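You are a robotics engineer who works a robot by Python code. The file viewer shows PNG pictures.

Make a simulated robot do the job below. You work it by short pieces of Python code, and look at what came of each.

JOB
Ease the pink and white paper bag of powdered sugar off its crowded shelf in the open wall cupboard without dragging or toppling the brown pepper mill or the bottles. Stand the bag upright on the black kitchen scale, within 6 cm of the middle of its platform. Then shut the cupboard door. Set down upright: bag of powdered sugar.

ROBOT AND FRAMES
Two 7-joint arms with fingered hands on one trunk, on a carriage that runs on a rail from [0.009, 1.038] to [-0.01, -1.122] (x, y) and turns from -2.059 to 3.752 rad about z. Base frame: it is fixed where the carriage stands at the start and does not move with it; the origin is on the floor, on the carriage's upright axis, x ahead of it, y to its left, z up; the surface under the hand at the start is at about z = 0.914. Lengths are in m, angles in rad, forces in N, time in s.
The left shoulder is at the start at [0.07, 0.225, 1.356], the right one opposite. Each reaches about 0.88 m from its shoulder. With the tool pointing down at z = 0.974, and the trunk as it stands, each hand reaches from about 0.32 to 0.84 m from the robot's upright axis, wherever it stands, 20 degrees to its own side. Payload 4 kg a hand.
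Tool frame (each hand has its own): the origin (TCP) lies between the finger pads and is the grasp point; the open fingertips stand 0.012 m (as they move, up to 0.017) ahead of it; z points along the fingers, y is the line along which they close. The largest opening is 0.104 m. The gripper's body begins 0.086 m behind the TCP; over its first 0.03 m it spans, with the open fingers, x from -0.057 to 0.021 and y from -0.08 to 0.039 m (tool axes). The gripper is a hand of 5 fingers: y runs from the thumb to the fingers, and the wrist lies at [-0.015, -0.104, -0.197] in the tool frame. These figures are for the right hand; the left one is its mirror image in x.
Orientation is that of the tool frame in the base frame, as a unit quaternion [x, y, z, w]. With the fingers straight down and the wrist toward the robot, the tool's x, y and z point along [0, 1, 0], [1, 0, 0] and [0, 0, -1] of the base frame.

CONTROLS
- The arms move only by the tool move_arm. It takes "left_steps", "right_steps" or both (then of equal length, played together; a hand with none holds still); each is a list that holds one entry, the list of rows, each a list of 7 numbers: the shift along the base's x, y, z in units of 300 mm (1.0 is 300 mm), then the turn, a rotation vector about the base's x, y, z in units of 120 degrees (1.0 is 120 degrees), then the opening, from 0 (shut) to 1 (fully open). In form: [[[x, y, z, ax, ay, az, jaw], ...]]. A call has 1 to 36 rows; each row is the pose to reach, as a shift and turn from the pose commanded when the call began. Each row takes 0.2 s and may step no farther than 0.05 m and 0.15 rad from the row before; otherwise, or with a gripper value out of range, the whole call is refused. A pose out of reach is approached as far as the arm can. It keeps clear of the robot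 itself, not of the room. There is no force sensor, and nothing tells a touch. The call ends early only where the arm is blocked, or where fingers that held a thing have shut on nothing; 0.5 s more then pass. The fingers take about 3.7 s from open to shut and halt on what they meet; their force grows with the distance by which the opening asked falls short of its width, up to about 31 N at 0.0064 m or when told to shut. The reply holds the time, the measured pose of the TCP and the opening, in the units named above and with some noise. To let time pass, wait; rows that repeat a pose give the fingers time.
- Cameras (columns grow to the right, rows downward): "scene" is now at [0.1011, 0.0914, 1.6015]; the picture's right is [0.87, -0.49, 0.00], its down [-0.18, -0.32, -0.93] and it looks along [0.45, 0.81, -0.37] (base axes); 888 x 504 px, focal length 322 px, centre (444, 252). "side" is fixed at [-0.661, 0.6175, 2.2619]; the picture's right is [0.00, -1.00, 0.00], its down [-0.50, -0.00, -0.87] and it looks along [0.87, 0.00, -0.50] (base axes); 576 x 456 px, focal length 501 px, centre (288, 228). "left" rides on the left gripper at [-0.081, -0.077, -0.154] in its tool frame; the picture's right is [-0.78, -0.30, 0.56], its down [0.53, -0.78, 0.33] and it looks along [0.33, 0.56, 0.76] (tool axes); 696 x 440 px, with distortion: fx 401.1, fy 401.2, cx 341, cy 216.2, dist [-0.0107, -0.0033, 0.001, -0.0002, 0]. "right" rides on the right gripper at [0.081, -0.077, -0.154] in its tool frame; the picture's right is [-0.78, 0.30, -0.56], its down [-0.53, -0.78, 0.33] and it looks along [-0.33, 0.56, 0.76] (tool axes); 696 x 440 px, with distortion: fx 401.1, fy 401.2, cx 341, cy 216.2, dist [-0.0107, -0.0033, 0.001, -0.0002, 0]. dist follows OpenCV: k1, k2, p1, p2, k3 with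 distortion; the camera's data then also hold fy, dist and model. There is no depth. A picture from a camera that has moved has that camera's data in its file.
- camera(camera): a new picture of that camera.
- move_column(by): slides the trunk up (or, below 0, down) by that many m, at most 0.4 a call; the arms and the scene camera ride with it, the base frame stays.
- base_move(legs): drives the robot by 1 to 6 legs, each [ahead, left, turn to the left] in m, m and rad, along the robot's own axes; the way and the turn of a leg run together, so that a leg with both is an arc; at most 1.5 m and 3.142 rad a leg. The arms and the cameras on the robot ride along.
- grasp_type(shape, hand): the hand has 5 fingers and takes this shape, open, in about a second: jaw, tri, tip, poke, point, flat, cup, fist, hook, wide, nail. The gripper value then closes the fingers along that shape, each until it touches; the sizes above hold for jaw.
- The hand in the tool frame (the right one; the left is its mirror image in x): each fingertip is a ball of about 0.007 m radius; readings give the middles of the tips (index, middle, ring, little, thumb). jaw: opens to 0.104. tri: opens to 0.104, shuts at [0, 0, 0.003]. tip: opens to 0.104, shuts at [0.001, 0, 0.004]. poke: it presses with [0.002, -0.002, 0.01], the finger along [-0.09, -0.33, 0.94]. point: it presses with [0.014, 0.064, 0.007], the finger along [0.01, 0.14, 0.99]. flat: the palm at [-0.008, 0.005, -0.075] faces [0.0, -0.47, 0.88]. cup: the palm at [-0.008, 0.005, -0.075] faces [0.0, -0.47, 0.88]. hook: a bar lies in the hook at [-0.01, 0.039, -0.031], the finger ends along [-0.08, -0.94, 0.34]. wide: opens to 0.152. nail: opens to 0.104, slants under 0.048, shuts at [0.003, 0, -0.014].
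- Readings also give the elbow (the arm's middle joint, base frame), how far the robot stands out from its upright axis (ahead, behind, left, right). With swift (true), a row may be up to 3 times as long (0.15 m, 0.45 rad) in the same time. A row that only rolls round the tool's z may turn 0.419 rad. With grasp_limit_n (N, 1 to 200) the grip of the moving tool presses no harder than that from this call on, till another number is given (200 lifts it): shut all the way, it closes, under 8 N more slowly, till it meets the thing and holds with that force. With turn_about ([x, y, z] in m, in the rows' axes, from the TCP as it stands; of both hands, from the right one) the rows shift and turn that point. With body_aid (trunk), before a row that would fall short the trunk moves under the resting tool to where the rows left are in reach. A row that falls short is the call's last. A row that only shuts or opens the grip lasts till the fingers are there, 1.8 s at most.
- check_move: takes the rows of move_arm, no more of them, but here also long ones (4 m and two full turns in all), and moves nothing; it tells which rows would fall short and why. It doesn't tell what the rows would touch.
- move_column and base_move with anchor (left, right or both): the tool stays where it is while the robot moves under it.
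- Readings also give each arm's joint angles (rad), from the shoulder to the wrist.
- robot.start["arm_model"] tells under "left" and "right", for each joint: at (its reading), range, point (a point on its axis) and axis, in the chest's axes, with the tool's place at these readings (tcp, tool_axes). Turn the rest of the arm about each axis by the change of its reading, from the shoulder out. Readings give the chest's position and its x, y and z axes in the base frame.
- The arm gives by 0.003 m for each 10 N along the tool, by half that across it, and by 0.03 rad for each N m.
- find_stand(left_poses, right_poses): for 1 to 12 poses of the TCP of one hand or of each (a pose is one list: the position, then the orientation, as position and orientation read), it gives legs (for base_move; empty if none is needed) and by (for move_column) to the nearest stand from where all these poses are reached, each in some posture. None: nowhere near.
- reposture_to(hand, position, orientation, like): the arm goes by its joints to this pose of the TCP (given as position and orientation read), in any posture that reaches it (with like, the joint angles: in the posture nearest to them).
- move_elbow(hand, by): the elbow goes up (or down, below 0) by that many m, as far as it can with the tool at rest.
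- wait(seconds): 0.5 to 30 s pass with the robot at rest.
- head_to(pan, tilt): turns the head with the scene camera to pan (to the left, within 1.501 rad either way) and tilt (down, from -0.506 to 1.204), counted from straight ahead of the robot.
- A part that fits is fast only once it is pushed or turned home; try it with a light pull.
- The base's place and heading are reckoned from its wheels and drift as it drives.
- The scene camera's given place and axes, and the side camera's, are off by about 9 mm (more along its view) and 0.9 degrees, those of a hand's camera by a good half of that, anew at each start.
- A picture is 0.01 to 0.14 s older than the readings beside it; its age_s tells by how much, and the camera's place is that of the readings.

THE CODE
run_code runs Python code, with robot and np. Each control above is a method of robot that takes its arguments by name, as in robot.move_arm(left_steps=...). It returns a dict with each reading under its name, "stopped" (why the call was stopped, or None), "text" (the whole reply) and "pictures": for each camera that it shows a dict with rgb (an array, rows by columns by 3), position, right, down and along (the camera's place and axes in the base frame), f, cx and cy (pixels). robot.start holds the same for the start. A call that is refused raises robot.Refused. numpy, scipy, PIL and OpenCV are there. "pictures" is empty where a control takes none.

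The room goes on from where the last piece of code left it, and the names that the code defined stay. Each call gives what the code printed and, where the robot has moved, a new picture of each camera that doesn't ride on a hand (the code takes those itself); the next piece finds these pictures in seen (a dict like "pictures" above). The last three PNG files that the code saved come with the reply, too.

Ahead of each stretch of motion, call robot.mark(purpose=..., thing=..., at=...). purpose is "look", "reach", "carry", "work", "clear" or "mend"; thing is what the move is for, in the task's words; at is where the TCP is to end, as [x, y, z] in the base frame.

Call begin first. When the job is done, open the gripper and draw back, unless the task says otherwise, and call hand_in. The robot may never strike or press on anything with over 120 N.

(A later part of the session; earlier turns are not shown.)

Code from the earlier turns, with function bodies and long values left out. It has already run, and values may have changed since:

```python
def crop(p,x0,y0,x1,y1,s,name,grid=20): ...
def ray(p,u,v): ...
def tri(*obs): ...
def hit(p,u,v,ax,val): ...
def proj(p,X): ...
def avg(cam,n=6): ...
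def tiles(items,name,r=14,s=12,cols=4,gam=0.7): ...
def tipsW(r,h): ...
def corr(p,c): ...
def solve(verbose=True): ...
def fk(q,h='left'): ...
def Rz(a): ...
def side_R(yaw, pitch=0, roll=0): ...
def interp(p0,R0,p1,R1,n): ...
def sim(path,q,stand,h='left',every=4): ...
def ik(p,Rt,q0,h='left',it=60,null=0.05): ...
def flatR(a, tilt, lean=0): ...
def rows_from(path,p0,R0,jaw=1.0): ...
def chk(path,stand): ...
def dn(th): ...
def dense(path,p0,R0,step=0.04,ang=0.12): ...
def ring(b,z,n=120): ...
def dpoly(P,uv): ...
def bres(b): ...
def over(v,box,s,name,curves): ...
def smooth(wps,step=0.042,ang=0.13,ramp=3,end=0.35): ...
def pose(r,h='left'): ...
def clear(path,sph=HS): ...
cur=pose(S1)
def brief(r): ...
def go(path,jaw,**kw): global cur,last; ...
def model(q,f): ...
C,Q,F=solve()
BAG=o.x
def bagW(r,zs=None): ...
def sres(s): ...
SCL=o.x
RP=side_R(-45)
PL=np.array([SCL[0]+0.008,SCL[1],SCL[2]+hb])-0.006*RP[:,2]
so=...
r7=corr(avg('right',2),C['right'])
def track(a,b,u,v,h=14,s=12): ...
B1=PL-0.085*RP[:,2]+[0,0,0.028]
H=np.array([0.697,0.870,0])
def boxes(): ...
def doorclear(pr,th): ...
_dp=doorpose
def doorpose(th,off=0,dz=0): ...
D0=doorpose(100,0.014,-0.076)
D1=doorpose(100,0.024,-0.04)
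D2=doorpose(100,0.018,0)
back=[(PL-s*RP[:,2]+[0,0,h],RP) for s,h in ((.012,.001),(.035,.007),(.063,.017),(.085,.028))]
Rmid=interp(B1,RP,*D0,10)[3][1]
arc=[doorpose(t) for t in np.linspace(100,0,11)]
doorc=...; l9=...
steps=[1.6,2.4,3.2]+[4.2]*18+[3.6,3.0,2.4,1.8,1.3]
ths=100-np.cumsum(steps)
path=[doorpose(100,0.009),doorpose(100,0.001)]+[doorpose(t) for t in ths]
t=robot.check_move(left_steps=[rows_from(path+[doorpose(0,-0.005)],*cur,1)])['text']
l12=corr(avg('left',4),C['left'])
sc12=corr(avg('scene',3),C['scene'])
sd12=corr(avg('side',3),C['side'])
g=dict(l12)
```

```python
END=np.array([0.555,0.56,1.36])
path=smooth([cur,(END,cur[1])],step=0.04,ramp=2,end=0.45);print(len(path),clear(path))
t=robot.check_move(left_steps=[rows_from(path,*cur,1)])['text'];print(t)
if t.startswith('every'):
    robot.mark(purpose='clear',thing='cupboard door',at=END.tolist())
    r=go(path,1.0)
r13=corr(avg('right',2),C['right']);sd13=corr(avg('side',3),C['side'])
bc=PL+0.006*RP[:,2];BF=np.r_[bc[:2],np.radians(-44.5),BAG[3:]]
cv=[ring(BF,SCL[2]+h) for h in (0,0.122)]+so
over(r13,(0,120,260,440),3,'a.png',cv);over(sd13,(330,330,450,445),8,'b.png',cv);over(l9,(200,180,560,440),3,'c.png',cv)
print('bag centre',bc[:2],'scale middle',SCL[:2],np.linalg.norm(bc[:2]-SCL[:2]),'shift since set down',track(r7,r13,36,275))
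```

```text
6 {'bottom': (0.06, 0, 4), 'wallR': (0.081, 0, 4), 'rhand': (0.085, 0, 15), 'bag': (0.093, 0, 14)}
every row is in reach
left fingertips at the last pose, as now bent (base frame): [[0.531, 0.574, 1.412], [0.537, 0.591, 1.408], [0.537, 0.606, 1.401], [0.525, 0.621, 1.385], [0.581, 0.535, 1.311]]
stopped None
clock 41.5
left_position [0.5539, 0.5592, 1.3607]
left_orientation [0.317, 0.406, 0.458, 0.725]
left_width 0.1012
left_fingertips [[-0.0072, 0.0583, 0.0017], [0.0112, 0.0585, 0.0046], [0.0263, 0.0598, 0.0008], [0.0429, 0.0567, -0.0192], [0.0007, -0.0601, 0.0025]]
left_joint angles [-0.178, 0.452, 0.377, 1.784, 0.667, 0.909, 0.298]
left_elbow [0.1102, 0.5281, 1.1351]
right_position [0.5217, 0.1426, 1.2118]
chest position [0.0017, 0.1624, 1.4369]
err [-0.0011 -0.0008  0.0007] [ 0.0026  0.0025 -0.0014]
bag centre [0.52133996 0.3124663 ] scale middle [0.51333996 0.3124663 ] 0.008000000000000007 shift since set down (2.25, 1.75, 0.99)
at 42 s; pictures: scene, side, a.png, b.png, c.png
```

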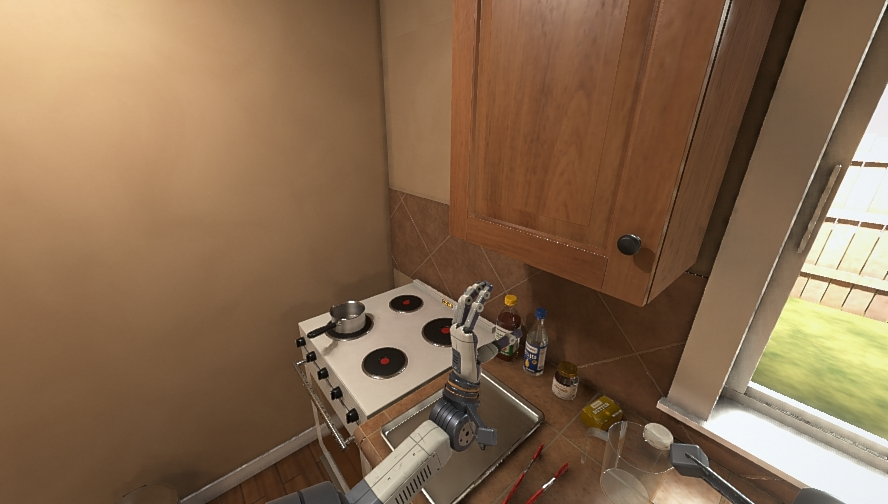

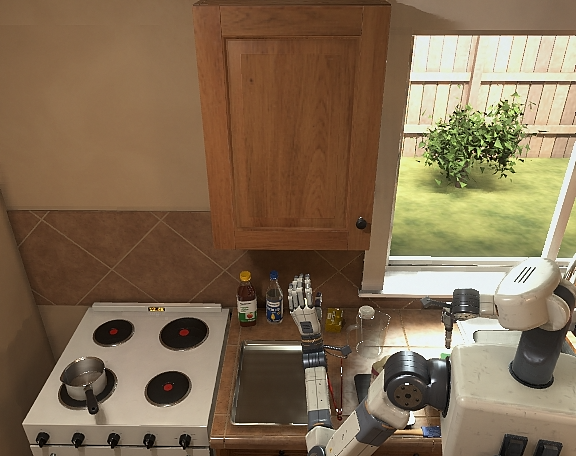

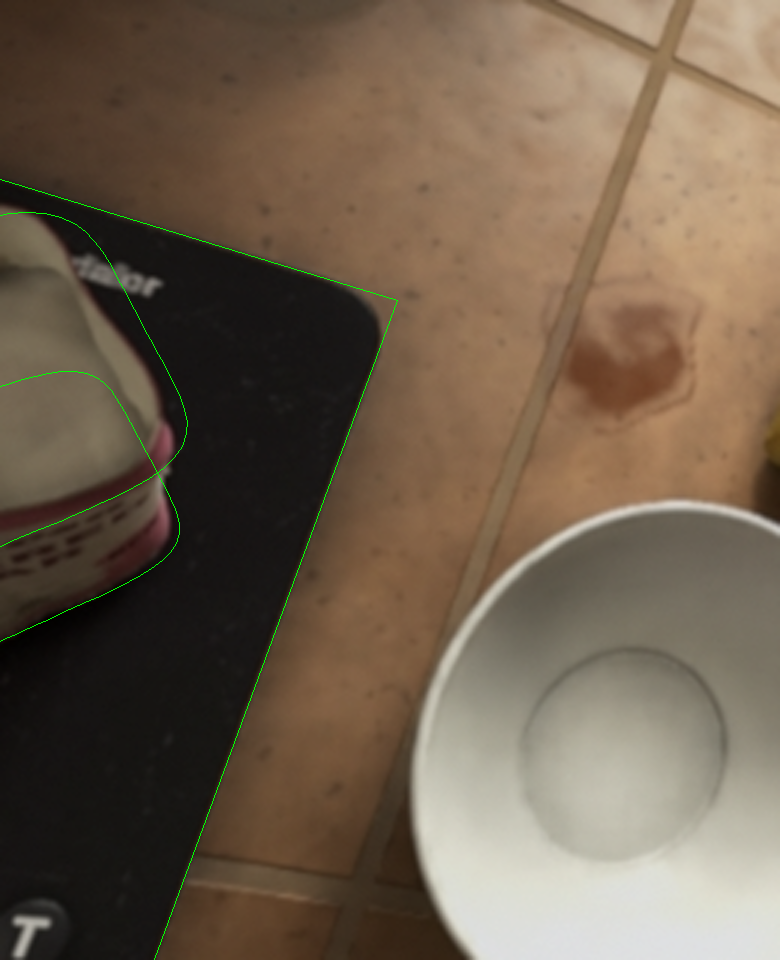

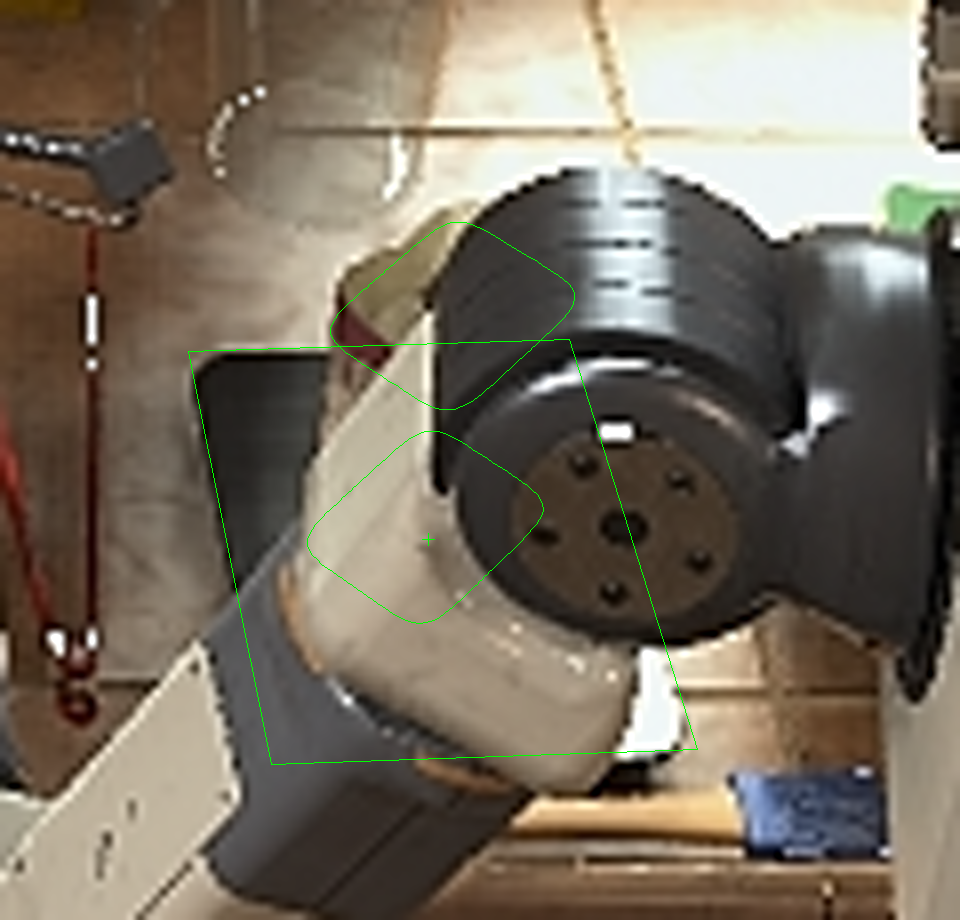

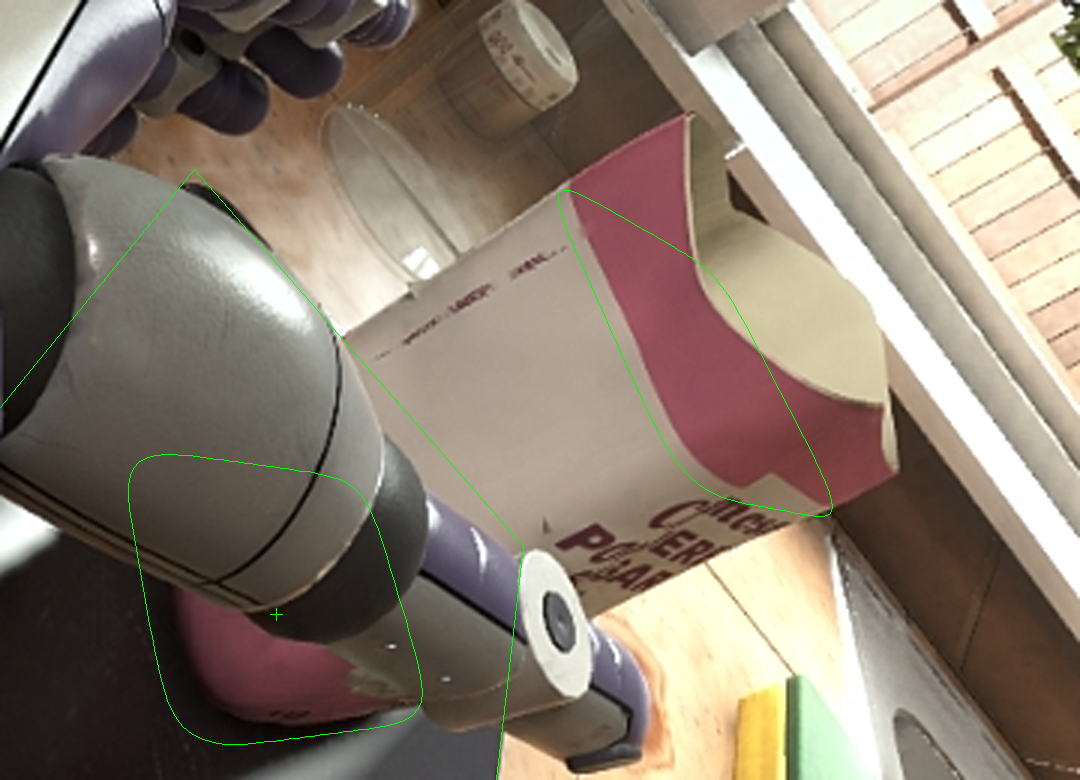

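Request:
hand_in()

```text
Handed in.
```

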